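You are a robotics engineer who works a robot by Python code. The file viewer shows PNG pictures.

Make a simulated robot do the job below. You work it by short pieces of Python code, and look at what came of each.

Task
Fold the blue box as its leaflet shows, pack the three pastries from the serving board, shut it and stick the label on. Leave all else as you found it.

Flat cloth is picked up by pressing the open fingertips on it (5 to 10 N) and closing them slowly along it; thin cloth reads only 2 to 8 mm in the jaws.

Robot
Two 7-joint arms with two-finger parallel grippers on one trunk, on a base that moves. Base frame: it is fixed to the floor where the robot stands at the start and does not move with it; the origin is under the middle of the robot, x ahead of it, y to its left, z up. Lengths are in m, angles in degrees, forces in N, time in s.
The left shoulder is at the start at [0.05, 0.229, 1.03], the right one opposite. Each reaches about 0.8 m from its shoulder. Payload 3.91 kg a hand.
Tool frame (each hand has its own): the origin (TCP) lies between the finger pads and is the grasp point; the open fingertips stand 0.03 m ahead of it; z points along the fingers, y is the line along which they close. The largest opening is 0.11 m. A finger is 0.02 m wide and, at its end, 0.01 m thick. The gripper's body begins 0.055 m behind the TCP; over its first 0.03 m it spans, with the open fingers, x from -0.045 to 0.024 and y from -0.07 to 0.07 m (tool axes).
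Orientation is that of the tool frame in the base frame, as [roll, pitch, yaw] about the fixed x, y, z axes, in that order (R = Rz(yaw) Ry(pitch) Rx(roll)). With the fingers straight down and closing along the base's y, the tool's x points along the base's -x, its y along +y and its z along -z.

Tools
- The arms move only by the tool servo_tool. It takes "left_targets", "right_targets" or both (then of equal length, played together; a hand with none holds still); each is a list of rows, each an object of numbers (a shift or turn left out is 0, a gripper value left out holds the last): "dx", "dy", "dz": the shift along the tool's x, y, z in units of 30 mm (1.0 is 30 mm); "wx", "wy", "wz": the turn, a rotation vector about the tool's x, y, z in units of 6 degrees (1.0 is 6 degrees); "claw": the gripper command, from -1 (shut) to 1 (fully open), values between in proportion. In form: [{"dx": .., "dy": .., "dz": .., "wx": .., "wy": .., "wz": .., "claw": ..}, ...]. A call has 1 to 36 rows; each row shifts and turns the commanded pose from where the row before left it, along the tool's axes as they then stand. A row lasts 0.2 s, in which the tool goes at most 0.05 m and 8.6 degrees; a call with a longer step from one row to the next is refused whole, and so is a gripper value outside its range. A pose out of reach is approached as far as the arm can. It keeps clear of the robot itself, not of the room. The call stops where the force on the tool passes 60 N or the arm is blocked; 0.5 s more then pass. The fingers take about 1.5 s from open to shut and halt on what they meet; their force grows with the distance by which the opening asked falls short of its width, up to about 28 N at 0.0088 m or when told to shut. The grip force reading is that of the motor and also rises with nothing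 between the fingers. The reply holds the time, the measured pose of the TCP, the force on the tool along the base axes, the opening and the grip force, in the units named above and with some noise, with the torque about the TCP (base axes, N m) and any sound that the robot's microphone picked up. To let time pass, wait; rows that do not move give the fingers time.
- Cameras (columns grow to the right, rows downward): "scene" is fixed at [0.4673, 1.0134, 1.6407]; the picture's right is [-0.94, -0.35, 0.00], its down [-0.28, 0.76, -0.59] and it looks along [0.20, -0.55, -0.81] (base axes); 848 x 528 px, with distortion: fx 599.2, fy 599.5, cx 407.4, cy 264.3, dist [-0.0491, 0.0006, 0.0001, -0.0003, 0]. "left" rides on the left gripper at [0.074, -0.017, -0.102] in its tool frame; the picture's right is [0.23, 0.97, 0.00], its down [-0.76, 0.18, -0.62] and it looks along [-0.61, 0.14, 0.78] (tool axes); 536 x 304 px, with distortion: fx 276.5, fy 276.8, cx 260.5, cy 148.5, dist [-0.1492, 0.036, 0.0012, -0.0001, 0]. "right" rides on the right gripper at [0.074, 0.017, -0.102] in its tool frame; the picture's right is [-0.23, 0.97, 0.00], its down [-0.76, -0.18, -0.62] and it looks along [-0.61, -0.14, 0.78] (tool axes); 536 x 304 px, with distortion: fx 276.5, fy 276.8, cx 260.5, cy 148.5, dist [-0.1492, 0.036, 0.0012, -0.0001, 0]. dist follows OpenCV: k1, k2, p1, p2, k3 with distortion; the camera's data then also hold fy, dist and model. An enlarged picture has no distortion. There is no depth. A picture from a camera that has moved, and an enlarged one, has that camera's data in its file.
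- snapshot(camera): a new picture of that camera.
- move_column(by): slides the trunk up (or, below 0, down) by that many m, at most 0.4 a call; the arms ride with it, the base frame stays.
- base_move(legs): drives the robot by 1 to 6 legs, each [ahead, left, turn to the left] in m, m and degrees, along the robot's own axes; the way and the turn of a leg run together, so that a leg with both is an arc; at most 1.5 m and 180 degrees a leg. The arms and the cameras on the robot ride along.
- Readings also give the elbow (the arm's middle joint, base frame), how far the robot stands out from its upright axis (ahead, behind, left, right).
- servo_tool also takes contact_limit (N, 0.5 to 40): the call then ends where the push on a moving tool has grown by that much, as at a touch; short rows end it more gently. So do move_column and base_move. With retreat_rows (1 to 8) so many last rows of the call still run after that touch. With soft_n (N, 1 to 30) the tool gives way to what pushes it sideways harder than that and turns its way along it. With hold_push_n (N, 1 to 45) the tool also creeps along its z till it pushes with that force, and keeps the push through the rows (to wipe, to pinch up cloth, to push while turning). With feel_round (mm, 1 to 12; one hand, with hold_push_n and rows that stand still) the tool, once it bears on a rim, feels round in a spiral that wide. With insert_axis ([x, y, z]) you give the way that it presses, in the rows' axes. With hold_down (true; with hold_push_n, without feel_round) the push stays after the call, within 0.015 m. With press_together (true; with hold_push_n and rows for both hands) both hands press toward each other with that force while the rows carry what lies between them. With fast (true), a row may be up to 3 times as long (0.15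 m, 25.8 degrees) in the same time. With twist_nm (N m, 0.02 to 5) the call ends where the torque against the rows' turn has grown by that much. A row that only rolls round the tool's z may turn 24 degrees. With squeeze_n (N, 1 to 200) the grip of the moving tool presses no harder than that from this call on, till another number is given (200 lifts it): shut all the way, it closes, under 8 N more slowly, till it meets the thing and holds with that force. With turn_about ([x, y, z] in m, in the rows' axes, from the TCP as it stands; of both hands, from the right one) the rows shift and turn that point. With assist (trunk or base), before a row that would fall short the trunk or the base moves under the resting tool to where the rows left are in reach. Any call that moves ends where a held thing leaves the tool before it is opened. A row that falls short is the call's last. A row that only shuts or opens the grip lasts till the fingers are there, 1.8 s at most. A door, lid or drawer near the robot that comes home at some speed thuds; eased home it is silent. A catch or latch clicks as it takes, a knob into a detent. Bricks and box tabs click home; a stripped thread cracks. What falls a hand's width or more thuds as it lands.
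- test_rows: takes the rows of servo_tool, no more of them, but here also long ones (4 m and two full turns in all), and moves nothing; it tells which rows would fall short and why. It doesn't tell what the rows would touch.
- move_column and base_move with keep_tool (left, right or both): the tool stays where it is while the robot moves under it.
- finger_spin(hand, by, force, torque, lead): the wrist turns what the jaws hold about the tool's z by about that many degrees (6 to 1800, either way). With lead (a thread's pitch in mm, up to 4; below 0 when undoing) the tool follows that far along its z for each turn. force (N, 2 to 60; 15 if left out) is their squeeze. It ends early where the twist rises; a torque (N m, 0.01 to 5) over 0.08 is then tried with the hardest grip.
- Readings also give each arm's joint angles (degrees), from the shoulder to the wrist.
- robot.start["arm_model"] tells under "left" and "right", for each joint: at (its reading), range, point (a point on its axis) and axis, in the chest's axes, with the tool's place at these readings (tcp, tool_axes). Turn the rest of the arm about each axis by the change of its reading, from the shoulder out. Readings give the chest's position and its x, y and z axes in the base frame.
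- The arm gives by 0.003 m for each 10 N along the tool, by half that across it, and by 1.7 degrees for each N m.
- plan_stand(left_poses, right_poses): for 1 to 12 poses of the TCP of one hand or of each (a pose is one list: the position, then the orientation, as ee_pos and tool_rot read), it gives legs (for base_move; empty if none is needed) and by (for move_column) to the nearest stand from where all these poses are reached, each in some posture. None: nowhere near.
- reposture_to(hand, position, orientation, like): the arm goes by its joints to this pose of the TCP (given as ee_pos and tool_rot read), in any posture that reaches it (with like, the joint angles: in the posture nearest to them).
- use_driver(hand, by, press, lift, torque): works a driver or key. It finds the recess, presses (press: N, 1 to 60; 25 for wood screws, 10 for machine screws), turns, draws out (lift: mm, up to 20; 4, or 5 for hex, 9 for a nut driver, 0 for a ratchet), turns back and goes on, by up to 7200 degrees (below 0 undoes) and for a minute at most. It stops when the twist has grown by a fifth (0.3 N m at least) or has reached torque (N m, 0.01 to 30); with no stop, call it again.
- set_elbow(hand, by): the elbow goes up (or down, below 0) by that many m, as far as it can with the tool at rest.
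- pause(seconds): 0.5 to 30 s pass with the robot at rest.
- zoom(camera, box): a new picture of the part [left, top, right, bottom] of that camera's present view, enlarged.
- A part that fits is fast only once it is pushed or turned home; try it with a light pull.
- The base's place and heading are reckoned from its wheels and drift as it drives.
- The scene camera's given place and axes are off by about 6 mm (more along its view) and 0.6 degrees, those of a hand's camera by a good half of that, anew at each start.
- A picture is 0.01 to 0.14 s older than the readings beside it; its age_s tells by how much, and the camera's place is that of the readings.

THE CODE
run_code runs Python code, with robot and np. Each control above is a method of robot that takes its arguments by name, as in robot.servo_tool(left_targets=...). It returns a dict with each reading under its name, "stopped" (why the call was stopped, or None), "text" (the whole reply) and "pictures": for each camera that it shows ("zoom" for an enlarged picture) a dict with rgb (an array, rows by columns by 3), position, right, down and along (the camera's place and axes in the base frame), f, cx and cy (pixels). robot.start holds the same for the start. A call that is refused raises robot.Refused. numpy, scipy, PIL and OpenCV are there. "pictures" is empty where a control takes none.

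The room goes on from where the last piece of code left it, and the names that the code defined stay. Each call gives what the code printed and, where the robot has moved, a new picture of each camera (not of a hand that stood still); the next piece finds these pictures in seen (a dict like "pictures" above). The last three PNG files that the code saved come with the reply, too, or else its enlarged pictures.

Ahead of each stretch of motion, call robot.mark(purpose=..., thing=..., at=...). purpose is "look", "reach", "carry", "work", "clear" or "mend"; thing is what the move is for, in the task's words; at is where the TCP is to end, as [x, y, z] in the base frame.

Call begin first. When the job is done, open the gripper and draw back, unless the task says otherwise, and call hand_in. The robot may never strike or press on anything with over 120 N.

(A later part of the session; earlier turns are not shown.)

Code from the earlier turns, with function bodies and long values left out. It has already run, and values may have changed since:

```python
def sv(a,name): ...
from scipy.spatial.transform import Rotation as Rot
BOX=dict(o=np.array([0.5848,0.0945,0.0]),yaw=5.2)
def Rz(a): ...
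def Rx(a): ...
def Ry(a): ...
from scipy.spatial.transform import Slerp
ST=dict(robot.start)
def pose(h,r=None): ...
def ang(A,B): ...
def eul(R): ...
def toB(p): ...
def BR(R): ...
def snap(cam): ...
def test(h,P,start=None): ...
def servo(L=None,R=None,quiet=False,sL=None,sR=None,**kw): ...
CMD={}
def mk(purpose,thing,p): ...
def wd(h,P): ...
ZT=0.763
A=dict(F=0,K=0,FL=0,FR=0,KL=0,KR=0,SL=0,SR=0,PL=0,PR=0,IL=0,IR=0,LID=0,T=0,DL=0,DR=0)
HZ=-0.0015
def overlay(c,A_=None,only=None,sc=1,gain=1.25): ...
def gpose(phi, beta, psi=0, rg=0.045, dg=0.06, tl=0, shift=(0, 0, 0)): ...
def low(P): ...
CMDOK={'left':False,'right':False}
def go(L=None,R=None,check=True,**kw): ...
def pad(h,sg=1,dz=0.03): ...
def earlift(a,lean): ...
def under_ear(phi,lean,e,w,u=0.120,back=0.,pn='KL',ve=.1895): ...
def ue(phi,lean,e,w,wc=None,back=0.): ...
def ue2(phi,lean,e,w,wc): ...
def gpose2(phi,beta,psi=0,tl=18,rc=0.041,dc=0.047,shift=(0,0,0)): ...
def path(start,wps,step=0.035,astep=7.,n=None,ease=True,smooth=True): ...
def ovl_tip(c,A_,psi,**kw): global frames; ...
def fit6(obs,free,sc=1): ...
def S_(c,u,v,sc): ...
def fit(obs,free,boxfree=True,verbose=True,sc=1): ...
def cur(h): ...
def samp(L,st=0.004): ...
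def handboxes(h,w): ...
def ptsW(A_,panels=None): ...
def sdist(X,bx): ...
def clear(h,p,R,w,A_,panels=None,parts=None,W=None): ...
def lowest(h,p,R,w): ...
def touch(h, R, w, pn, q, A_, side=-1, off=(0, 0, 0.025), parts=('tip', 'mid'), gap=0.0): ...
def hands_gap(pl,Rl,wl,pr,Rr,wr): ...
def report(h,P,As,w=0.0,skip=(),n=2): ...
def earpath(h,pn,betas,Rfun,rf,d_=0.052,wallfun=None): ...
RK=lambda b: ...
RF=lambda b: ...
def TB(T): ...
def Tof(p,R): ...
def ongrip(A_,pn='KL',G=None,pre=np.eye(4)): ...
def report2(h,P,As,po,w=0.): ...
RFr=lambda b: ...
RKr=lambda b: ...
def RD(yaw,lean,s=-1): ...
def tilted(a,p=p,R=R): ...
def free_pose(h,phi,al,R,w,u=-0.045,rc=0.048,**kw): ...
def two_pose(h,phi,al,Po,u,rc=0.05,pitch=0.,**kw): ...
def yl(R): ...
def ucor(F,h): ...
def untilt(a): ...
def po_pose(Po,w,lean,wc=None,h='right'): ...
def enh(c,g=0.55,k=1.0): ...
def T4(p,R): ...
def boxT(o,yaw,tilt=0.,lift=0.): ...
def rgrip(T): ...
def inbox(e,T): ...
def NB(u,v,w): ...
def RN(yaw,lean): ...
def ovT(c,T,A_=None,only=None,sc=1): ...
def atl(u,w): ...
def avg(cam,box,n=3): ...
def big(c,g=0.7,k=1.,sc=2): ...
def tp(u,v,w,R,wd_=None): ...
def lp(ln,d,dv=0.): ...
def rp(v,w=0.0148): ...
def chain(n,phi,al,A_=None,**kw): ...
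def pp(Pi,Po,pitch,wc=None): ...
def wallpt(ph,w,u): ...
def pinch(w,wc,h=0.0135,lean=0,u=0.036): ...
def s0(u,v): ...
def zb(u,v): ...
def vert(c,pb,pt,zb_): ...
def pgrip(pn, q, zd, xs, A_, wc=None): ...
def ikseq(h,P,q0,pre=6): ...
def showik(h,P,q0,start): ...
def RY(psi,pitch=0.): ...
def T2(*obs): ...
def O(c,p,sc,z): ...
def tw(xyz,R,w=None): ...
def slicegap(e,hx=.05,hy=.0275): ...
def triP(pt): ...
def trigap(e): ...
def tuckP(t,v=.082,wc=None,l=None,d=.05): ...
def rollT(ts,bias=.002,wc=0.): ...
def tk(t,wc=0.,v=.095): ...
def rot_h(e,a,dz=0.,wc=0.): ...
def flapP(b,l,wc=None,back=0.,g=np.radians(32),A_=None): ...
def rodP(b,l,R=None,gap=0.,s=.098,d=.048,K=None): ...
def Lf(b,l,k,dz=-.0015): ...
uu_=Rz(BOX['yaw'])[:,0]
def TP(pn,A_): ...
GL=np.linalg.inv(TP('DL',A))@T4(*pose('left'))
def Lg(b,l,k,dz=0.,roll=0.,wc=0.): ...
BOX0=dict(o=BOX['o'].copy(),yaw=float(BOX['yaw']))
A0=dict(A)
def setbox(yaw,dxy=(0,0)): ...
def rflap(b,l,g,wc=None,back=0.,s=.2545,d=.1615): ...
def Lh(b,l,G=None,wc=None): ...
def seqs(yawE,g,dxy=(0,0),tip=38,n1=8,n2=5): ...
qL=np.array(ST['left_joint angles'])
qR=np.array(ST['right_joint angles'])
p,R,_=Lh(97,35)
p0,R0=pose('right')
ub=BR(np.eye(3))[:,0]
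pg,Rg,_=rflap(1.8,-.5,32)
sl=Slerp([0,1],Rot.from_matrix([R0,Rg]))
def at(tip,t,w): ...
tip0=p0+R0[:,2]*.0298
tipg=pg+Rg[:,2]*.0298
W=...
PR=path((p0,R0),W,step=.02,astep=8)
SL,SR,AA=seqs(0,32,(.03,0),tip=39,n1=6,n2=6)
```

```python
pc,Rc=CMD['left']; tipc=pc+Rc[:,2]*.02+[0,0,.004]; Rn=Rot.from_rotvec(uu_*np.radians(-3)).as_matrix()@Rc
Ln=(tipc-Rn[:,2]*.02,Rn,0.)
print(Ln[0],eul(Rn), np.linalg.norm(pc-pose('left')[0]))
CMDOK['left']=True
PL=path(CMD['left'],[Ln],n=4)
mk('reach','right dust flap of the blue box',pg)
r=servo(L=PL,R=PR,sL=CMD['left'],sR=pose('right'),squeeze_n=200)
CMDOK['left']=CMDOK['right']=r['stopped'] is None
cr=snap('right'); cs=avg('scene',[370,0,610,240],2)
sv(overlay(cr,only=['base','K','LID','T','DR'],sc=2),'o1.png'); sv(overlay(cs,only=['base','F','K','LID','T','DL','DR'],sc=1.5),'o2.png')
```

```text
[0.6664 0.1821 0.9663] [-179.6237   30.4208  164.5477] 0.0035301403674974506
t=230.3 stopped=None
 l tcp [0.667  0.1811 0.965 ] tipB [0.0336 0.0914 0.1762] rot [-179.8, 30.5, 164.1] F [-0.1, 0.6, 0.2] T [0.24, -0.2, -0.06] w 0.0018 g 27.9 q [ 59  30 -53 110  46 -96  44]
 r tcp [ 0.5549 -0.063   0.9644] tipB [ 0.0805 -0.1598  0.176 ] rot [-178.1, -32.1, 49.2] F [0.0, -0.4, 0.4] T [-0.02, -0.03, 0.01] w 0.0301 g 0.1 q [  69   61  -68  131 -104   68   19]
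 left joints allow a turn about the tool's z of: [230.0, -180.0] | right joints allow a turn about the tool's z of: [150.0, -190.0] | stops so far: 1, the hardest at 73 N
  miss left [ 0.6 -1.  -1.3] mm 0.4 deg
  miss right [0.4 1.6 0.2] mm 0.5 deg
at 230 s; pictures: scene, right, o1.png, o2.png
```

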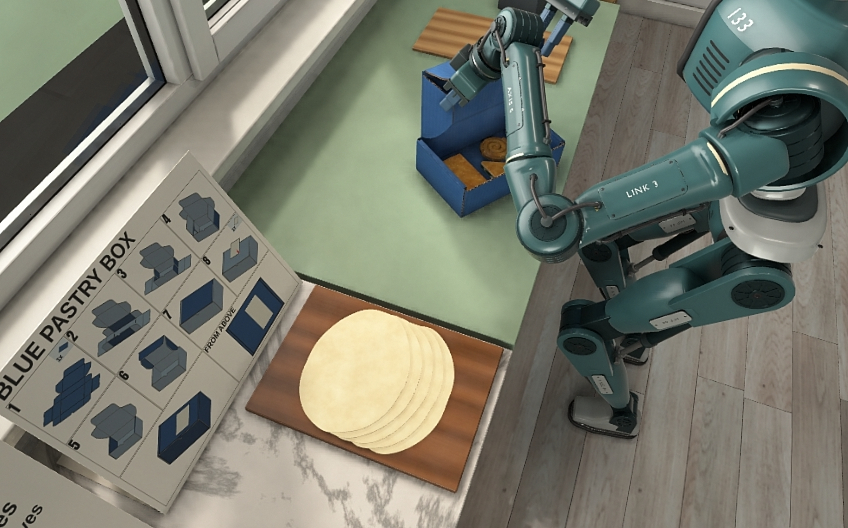

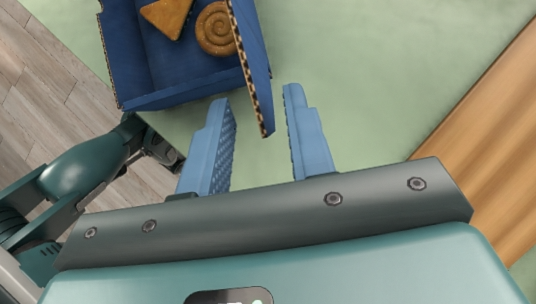

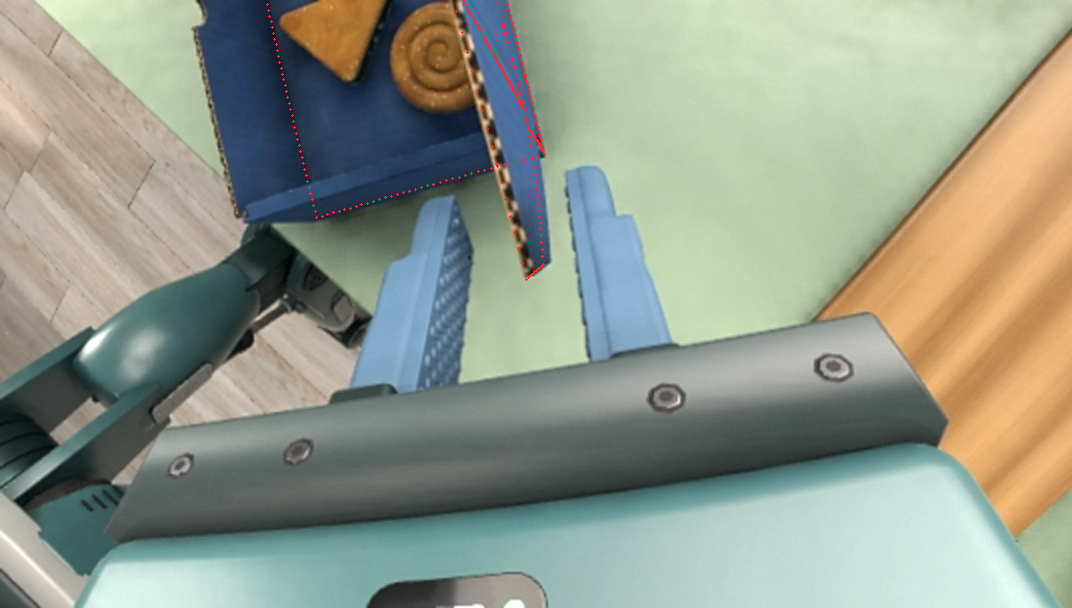

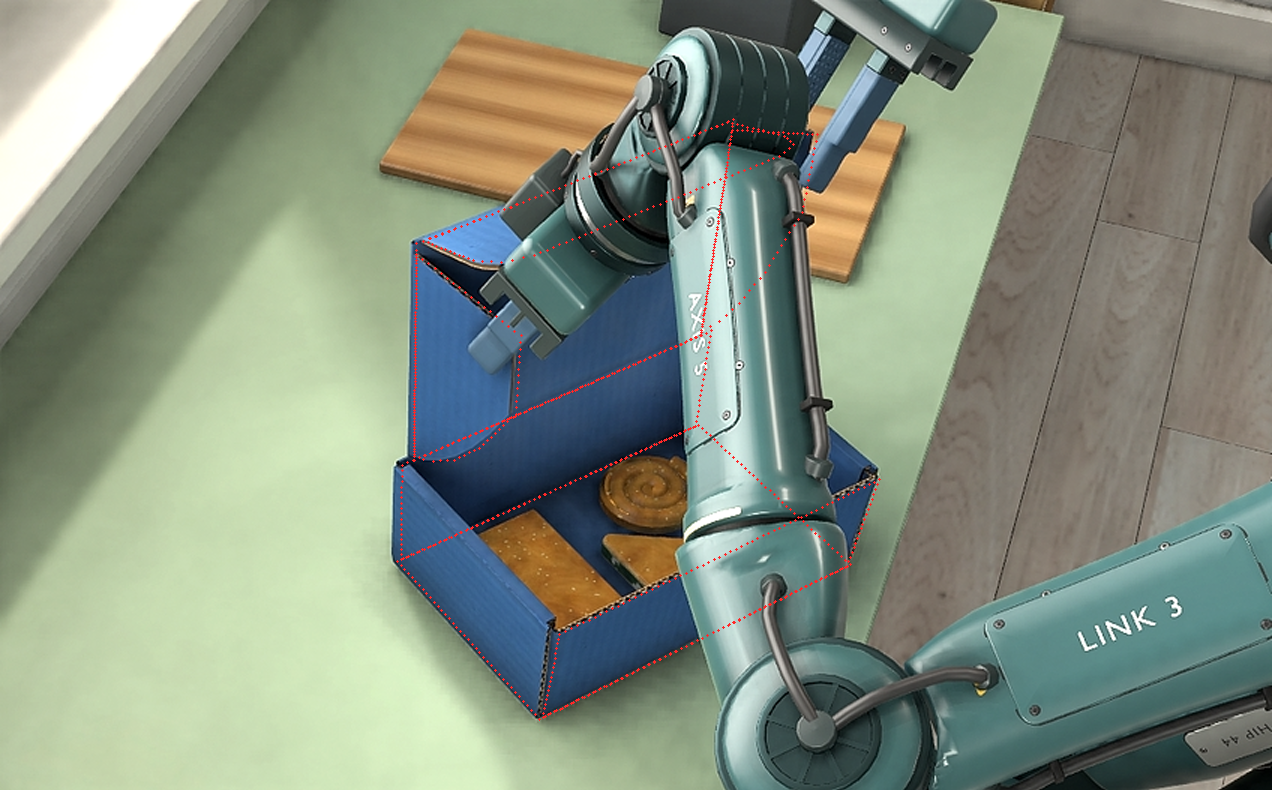

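```python
pc,Rc=CMD['left']; tipc=pc+Rc[:,2]*.02; ub=BR(np.eye(3))[:,0]; Rn=Rot.from_rotvec(ub*np.radians(1.)).as_matrix()@Rc
Ln=(tipc-Rn[:,2]*.02,Rn,0.)
mk('reach','right dust flap of the blue box',CMD['right'][0])
r=servo(L=[Ln]*3,R=[(CMD['right'][0],CMD['right'][1],0.)]*3,sL=CMD['left'],sR=CMD['right'])
print(r.get('left_mean force'),r.get('right_mean force'))
cr=snap('right'); sv(overlay(cr,only=['base','K','LID','T','DR'],sc=2),'o1.png')
```

```text
t=231.0 stopped=None
 l tcp [0.6665 0.1797 0.9661] tipB [0.0342 0.0902 0.1774] rot [179.8, 31.0, 163.9] F [-0.5, 0.1, 2.4] T [0.1, -0.07, -0.03] w 0.0019 g 27.8 q [ 59  30 -53 111  46 -95  44]
 r tcp [ 0.5549 -0.0633  0.9644] tipB [ 0.0808 -0.1601  0.176 ] rot [-178.3, -32.0, 49.2] F [1.2, -1.5, 0.6] T [-0.06, -0.03, -0.01] w 0.0022 g 27.7 q [  69   61  -69  131 -104   68   19]
 left joints allow a turn about the tool's z of: [240.0, -180.0] | right joints allow a turn about the tool's z of: [150.0, -190.0] | stops so far: 1, the hardest at 73 N
  miss left [ 0.3 -2.1 -0.1] mm 0.6 deg
  miss right [0.4 1.3 0.2] mm 0.6 deg
[0.14, 0.76, 2.06] [0.28, -0.15, -0.08]
at 231 s; pictures: scene, right, o1.png
```

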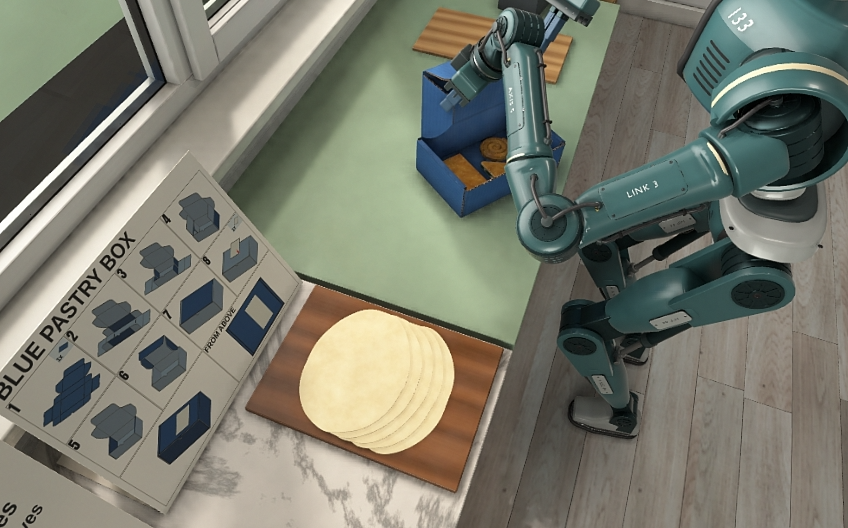

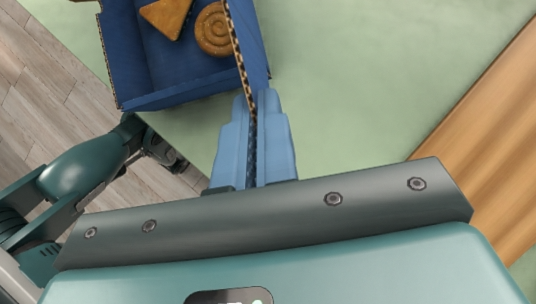

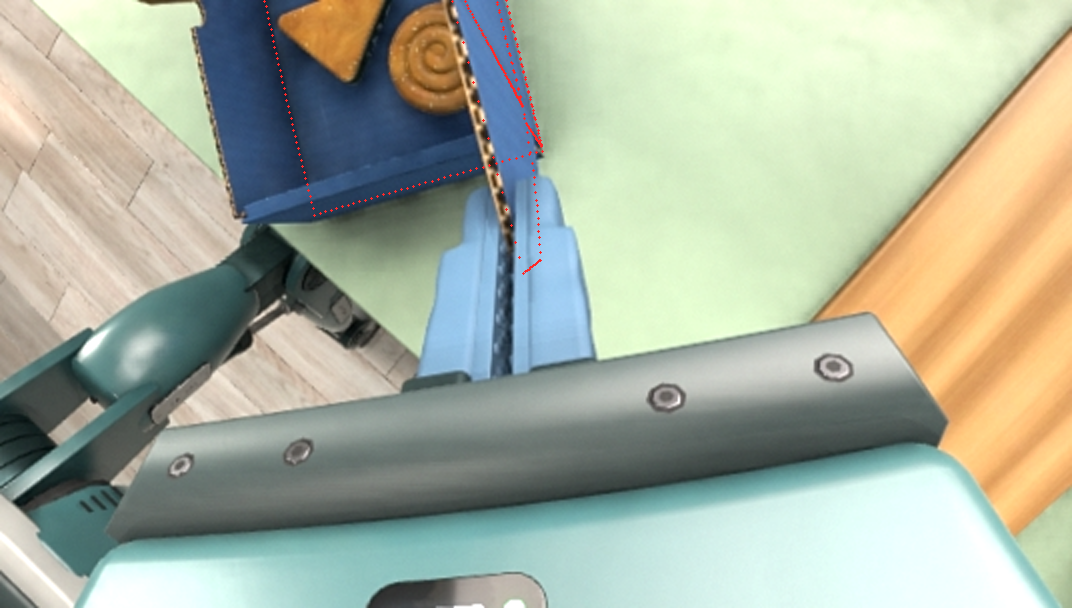

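```python
A['DR']=3.5
GLm=np.linalg.inv(TP('DL',A))@T4(*pose('left')); GRm=np.linalg.inv(TP('DR',A))@T4(*pose('right'))
print(GLm[:3,3].round(4),GRm[:3,3].round(4),GRm[:3,1].round(3))
OFF={h:(CMD[h][0]-pose(h)[0],CMD[h][1]@pose(h)[1].T) for h in('left','right')}
def both(bl,br,l,dzl=0.,k=None):
    A_=dict(A,DL=bl,DR=br,LID=l,K=k or A['K']); o=[]
    for h,pn,G in(('left','DL',GLm),('right','DR',GRm)):
        M=TP(pn,A_)@G; o.append((M[:3,3]+OFF[h][0]+[0,0,dzl*(h=='left')],OFF[h][1]@M[:3,:3],0.))
    return o
n=14; wt=np.ones(n); wt[0]=.4; wt[1]=.8; wt[-1]=.4; wt[-2]=.8; ts=np.cumsum(wt)/wt.sum()
PL=[];PR=[]
for t in ts:
    setbox(BOX0['yaw']*(1-t),np.array([.03,0])*t)
    a,b=both(113-16*t,3.5+94.5*t,A['LID'],dzl=.0006); PL.append(a); PR.append(b)
mk('work','right dust flap of the blue box',PR[-1][0])
r=go(L=PL,R=PR)
A.update(DL=97,DR=98)
cr=snap('right'); cl=snap('left'); cs=avg('scene',[370,0,610,240],2)
sv(overlay(cr,only=['base','F','K','LID','T','DR'],sc=2),'o1.png'); sv(overlay(cs,only=['base','F','K','LID','T','DL','DR'],sc=1.5),'o2.png'); sv(overlay(cl,only=['base','K','LID','DL'],sc=2),'o3.png')
```

```text
[ 0.2794  0.178  -0.0033] [ 0.2799 -0.176  -0.0028] [ 0.011  0.025 -1.   ]
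t=234.3 stopped=None
 l tcp [0.6946 0.1567 0.9655] tipB [0.0306 0.1063 0.1766] rot [179.9, 30.2, -174.0] F [1.3, 1.1, 0.8] T [0.06, 0.32, -0.06] w 0.0019 g 27.7 q [  63   19  -57   99   36 -104   63]
 r tcp [ 0.6967 -0.0489  0.9655] tipB [ 0.0326 -0.1028  0.1765] rot [179.4, -30.1, -5.8] F [0.2, 0.9, -1.2] T [0.11, -0.25, 0.13] w 0.0026 g 27.9 q [  77   33  -74  103 -128   92   70]
 left joints allow a turn about the tool's z of: [260.0, -150.0] | right joints allow a turn about the tool's z of: [130.0, -250.0] | stops so far: 1, the hardest at 73 N
  miss left [ 0.5 -0.4 -1.5] mm 0.7 deg
  miss right [ 0.5  2.  -1. ] mm 0.6 deg
at 234 s; pictures: scene, right, left, o1.png, o2.png, o3.png
```

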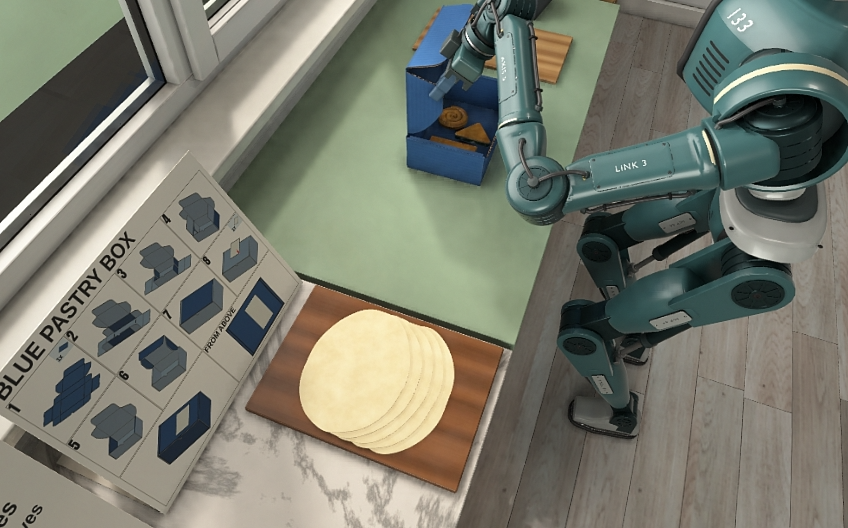

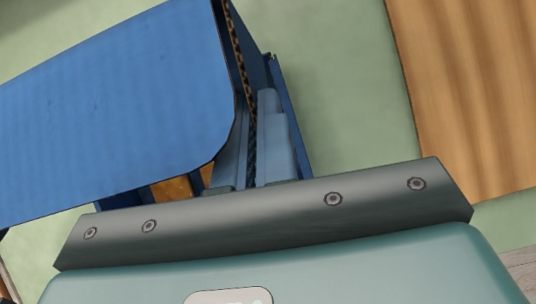

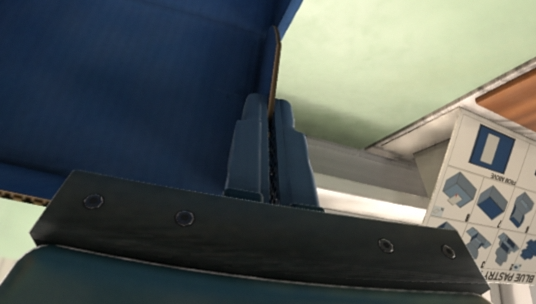

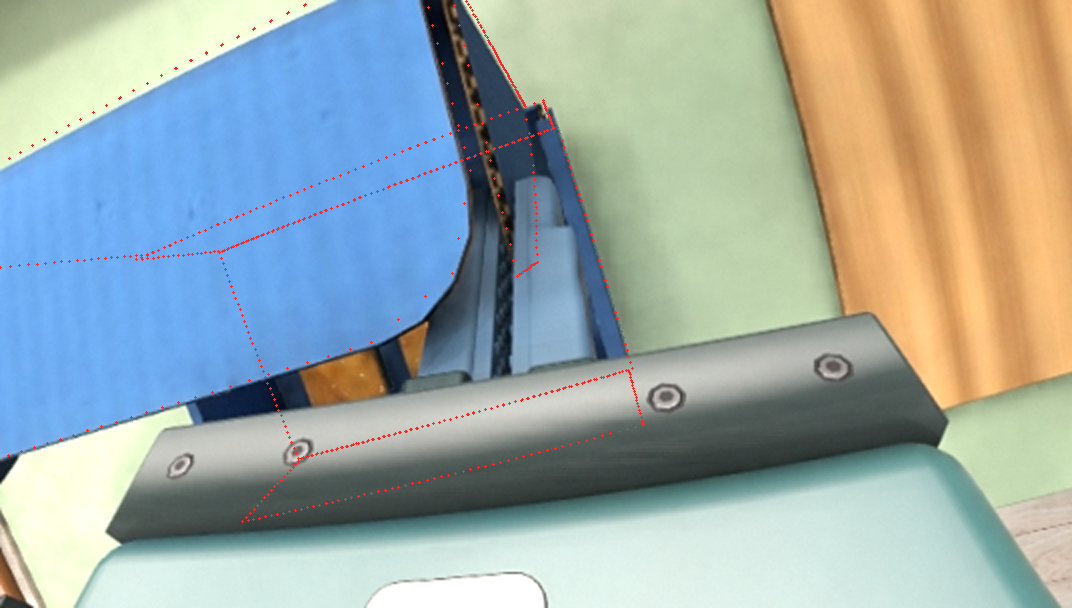

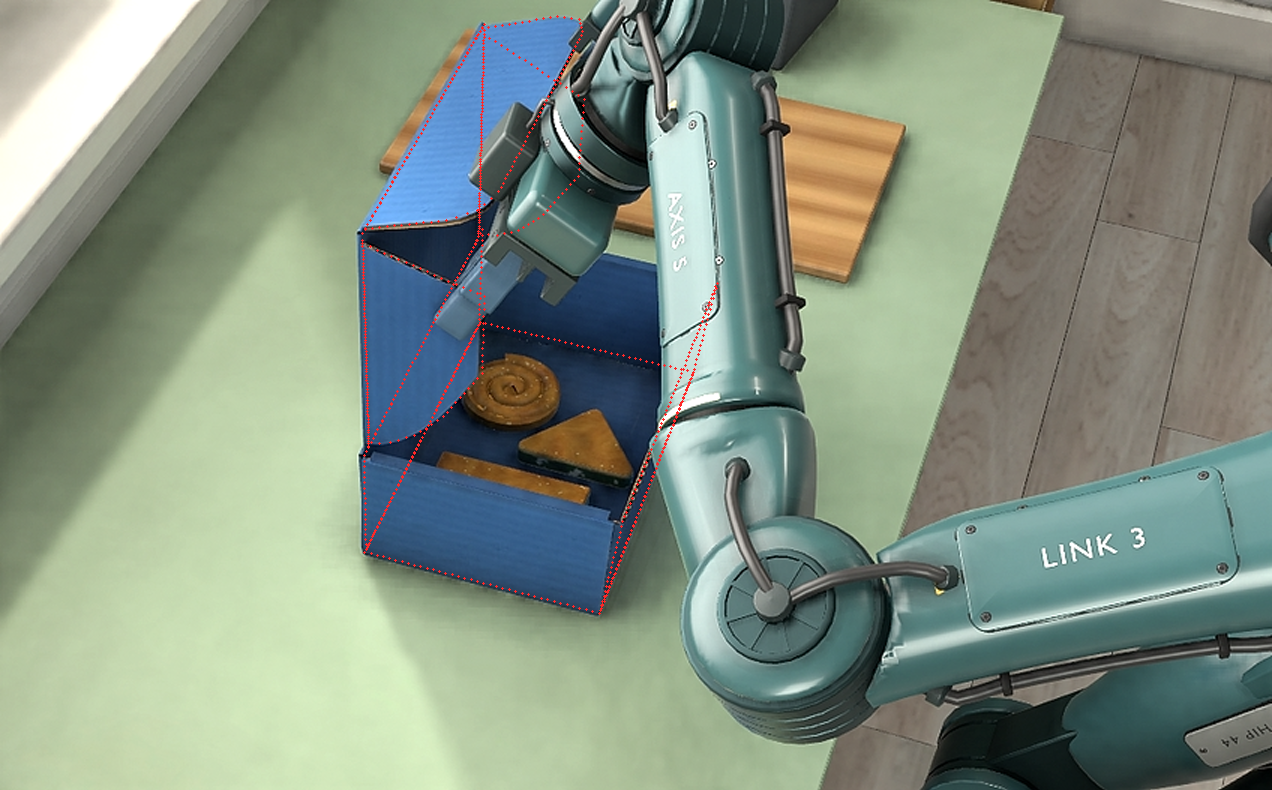

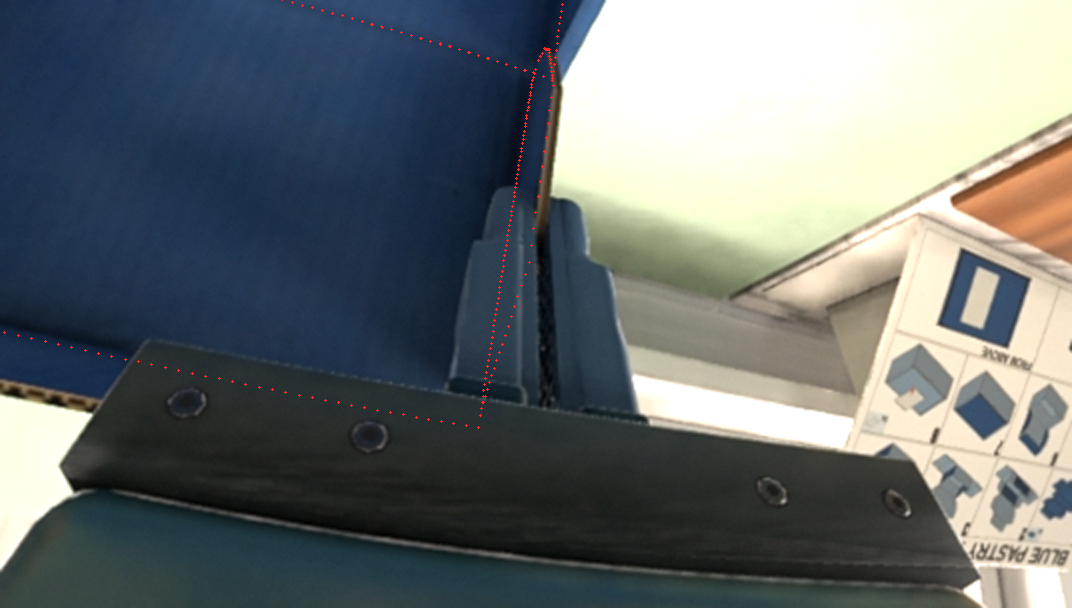

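```python
l0=A['LID']; n=10; wt=np.ones(n); wt[0]=.5; wt[-1]=.5; ts=np.cumsum(wt)/wt.sum()
PL=[];PR=[]
for t in ts:
    a,b=both(97,98,l0+(39-l0)*t,dzl=.0006*(1-t)); PL.append(a); PR.append(b)
mk('work','lid of the blue box',PR[-1][0])
r=go(L=PL,R=PR)
A.update(LID=39)
cr=snap('right'); cl=snap('left'); cs=avg('scene',[370,0,610,240],2)
sv(overlay(cr,only=['base','F','K','LID','T','DR'],sc=2),'o1.png'); sv(overlay(cs,only=['base','F','K','LID','T','DL'],sc=1.5),'o2.png'); sv(overlay(cl,only=['base','K','LID','DL'],sc=2),'o3.png')
```

```text
Traceback (most recent call last):
  File "code167", line 6, in <module>
    r=go(L=PL,R=PR)
  File "code31", line 12, in go
    if 'every row' not in t['text']: raise RuntimeError(t['text'])
                                     ^^^^^^^^^^^^^^^^^^^^^^^^^^^^^
RuntimeError: right hand would fall short: row 10 (row 10: joint 3, 5 at its end (1 is at the shoulder); short by 0.004 m and 1.0 degrees; another posture of the arm reaches the last pose; with assist the robot looks for a place from which the rows are in reach)
at 234 s; pictures: scene
```

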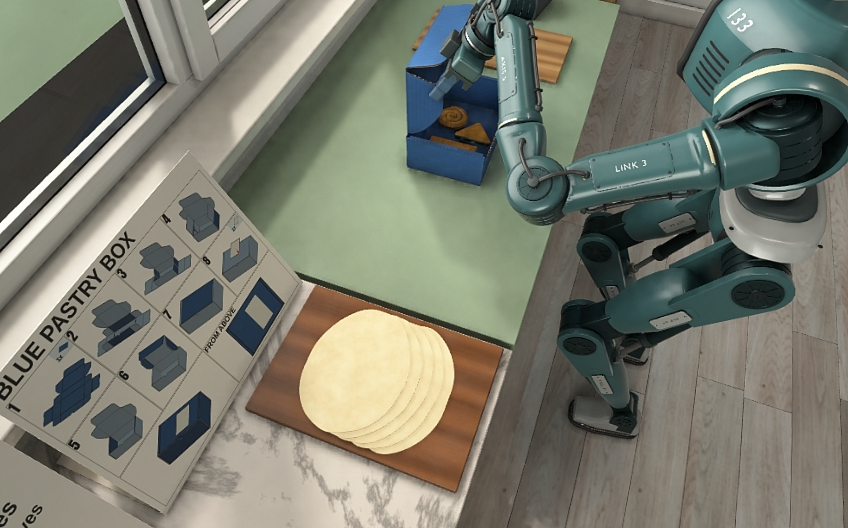

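```python
ls=[2,6.5,11.5,16.5,21,25,28,30.5,32.5,34,35]
PL=[];PR=[]
for l in ls:
    a,b=both(97,98,l,dzl=.0006*(1-l/35)); PL.append(a); PR.append(b)
mk('work','lid of the blue box',PR[-1][0])
r=go(L=PL,R=PR)
A.update(LID=35)
cr=snap('right'); cl=snap('left'); cs=avg('scene',[370,0,610,240],2)
sv(overlay(cr,only=['base','F','K','LID','T','DR'],sc=2),'o1.png'); sv(overlay(cs,only=['base','F','K','LID','T','DL'],sc=1.5),'o2.png'); sv(overlay(cl,only=['base','K','LID','DL'],sc=2),'o3.png')
```

```text
t=236.8 stopped=None
 l tcp [0.6319 0.1568 0.9053] tipB [-0.0197  0.1064  0.1302] rot [-171.9, 65.9, -167.7] F [2.6, 0.2, 3.9] T [0.07, 0.13, -0.02] w 0.0019 g 27.9 q [ 48  29 -78 121 -12 -92  85]
 r tcp [ 0.6354 -0.049   0.9082] tipB [-0.0165 -0.1028  0.1325] rot [-172.3, -64.7, -12.2] F [-1.0, 2.3, -1.9] T [0.09, -0.23, 0.27] w 0.0021 g 28.3 q [ 108   20 -141  126 -164   83  142]
 left joints allow a turn about the tool's z of: [330.0, -130.0] | right joints allow a turn about the tool's z of: [30.0, -320.0] | stops so far: 1, the hardest at 73 N
  miss left [-0.1 -0.3 -0.4] mm 0.1 deg
  miss right [1.9 1.9 1.2] mm 0.4 deg
at 237 s; pictures: scene, right, left, o1.png, o2.png, o3.png
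```

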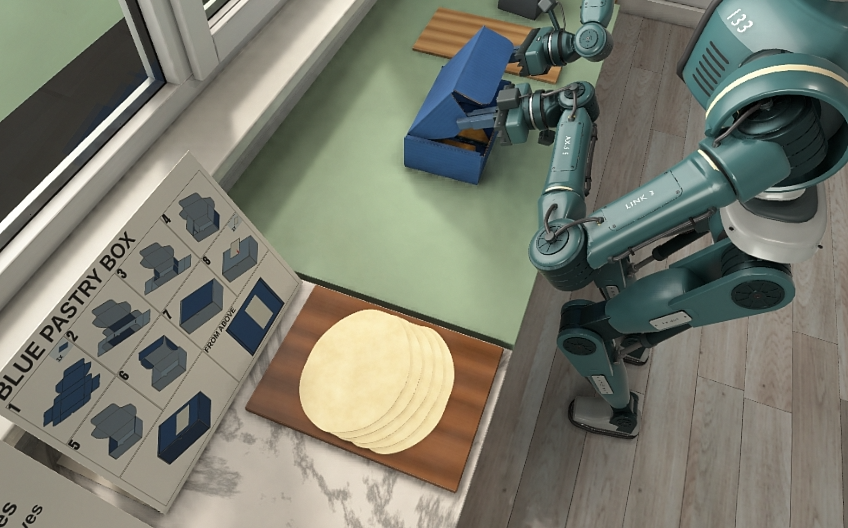

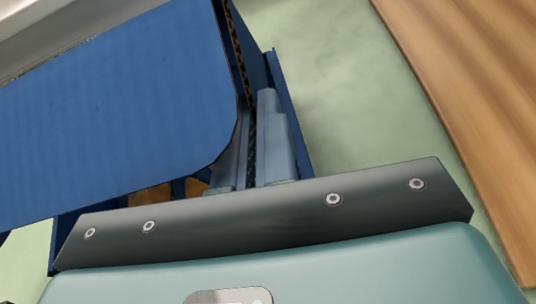

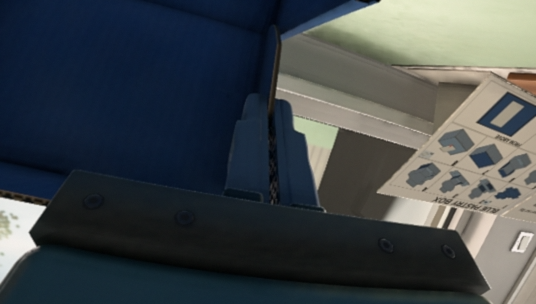

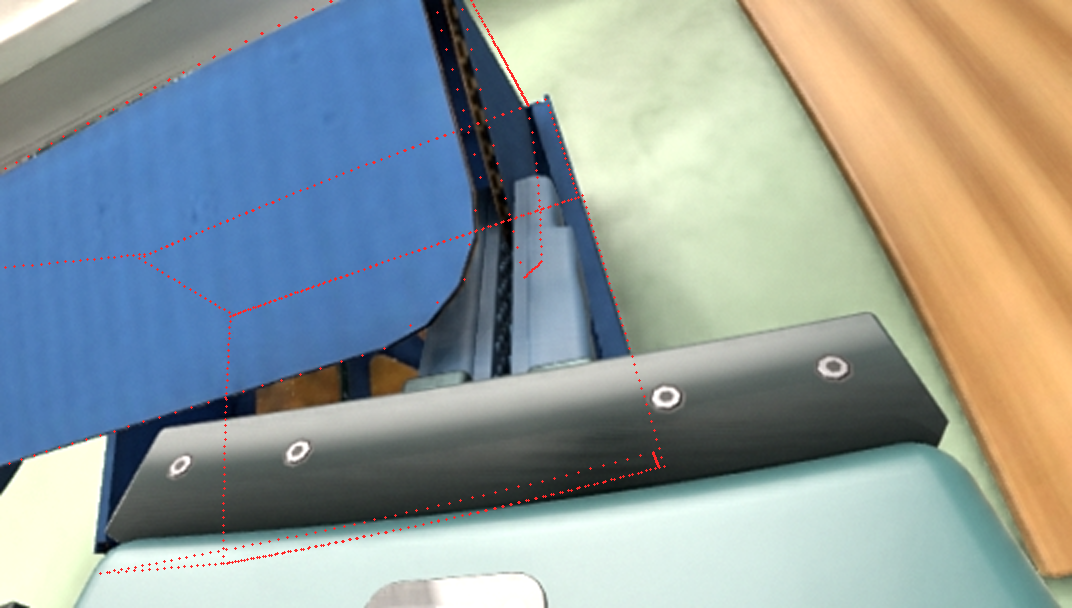

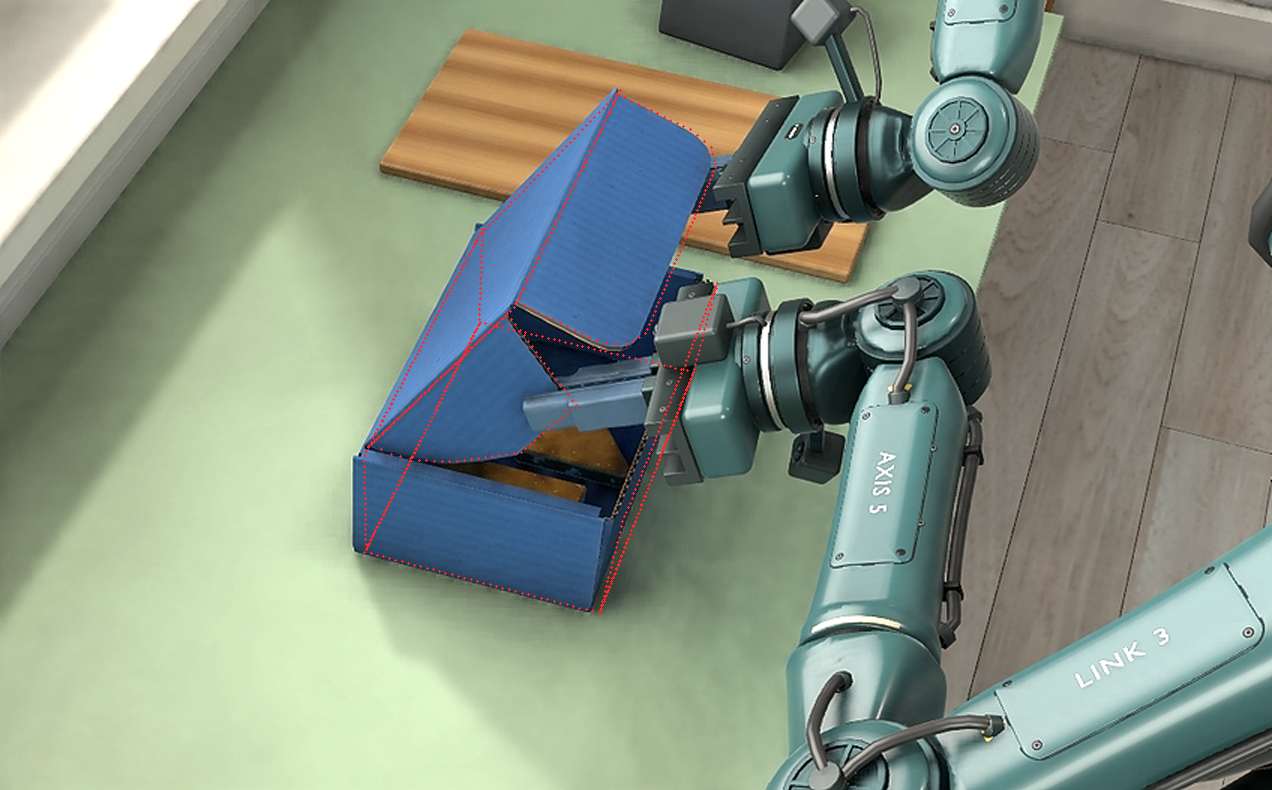

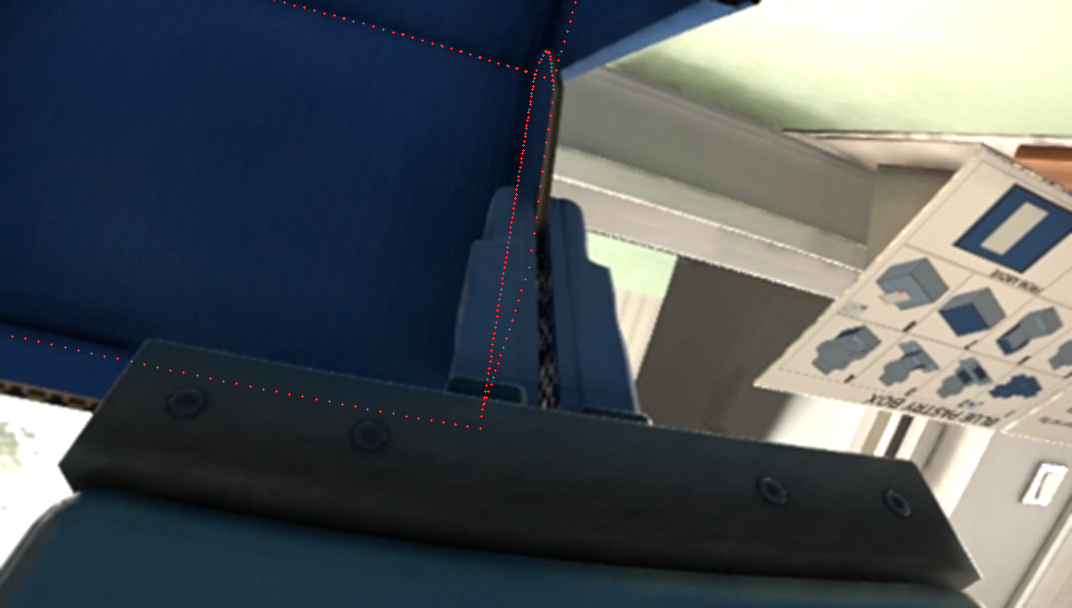

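```python
for nm,px,hs in(('tri front',(633,476),(.02,.03)),('tri right',(597,410),(.02,.03)),('tri back',(519,447),(.02,.03)),('slice fr',(588,487),(.015,.025)),('slice br',(443,453),(.015,.025))):
    print(nm,[toB(O(cs,px,1.5,ZT+h)).round(3) for h in hs])
z1=avg('scene',[395,100,505,190],3); z2=avg('right',[225,10,325,110],3); z3=avg('left',[230,0,400,110],3)
sv(enh(z1,.8),'o1.png'); sv(enh(z2,.6),'o2.png'); sv(enh(z3,.5),'o3.png')
```

```text
tri front [array([-0.069,  0.018,  0.02 ]), array([-0.07 ,  0.029,  0.03 ])]
tri right [array([-0.03 , -0.035,  0.02 ]), array([-0.032, -0.023,  0.03 ])]
tri back [array([0.008, 0.017, 0.02 ]), array([0.005, 0.028, 0.03 ])]
slice fr [array([-0.043,  0.032,  0.015]), array([-0.045,  0.043,  0.025])]
slice br [array([0.054, 0.034, 0.015]), array([0.051, 0.045, 0.025])]
at 237 s; pictures: o1.png, o2.png, o3.png
```

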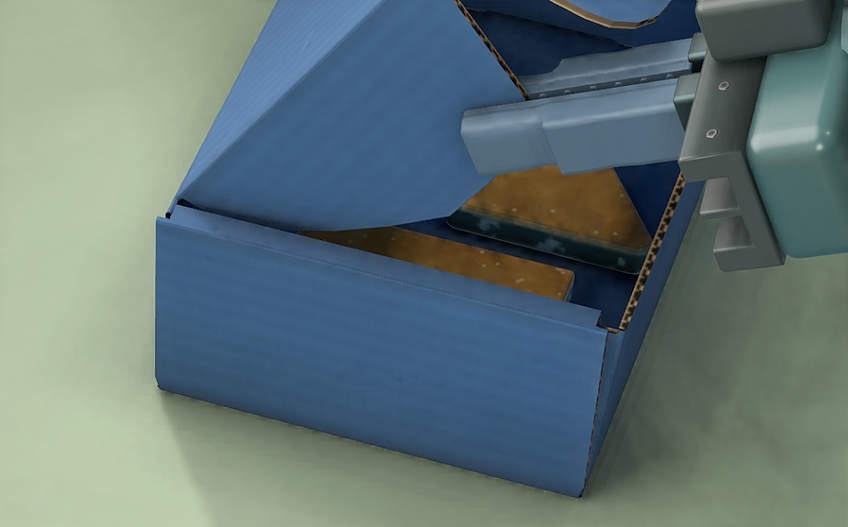

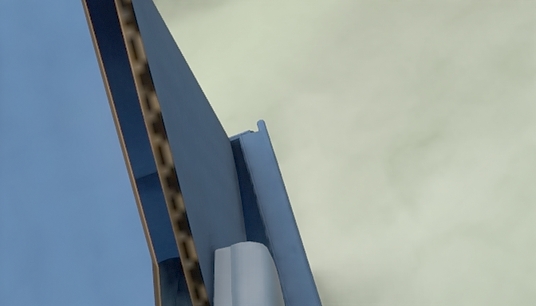

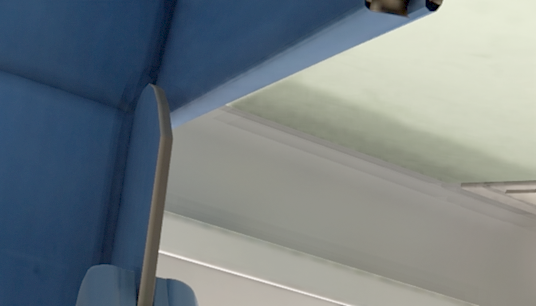

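```python
p,R=pose('right'); c0=dict(cr); p1=np.array([0.5549,-0.063,0.9644]); R1=Rz(49.2)@Ry(-32.1)@Rx(-178.1)
D=R1@R.T
c0['position']=p1+D@(cr['position']-p)
for k in('right','down','along'): c0[k]=D@cr[k]
keep=dict(BOX); setbox(BOX0['yaw'])
for nm,px in(('front',(281,20)),('right',(349,80))):
    print(nm,[toB(O(c0,px,2,ZT+h)).round(3) for h in(.015,.02,.025,.03)])
BOX.update(keep)
obs=[(z1,(159,388),'base',(.078,.122,0)),(z1,(580,496),'base',(-.078,.122,0))]
for px,pn,q in [((617,90),'LID',(.3045,-.1095,HZ)),((513,306),'LID',(.3045,.1095,HZ)),((367,446),'LID',(.1545,.1095,HZ))]:
    obs.append((cs,((px[0]+.5)/1.5-.5,(px[1]+.5)/1.5-.5),pn,q))
obs.append((z2,(230,138),'LID',(.1545,-.1095,HZ)))
obs.append((z2,(263,123),'SR',(.078,-.1975,HZ)))
obs.append((z1,(158,217),'SL',(.078,.1975,HZ)))
obs.append((cr,((100+.5)/2-.5,(552+.5)/2-.5),'F',(-.154,.118,HZ)))
fit(obs,['K','LID'])
sv(overlay(cs,only=['base','F','K','LID','T','DL'],sc=1.5),'o2.png');sv(overlay(z1,only=['base','F','K','LID','T','DL','SL'],sc=1.5),'o1.png')
```

```text
front [array([-0.062,  0.002,  0.015]), array([-0.059, -0.001,  0.02 ]), array([-0.056, -0.004,  0.025]), array([-0.054, -0.006,  0.03 ])]
right [array([-0.026, -0.05 ,  0.015]), array([-0.024, -0.052,  0.02 ]), array([-0.022, -0.054,  0.025]), array([-0.02 , -0.055,  0.03 ])]
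box [0.6846 0.0529 0.    ] -0.18 {'K': 92.4, 'LID': 30.6} res mm [-1.2 -1.1  0.5  0.4  0.9 -0.1 -1.   0.1  0.2  0.5  0.5 -0.6 -0.2 -2.5  0.1  1.  -0.   3.8]
at 237 s; pictures: o2.png, o1.png
```

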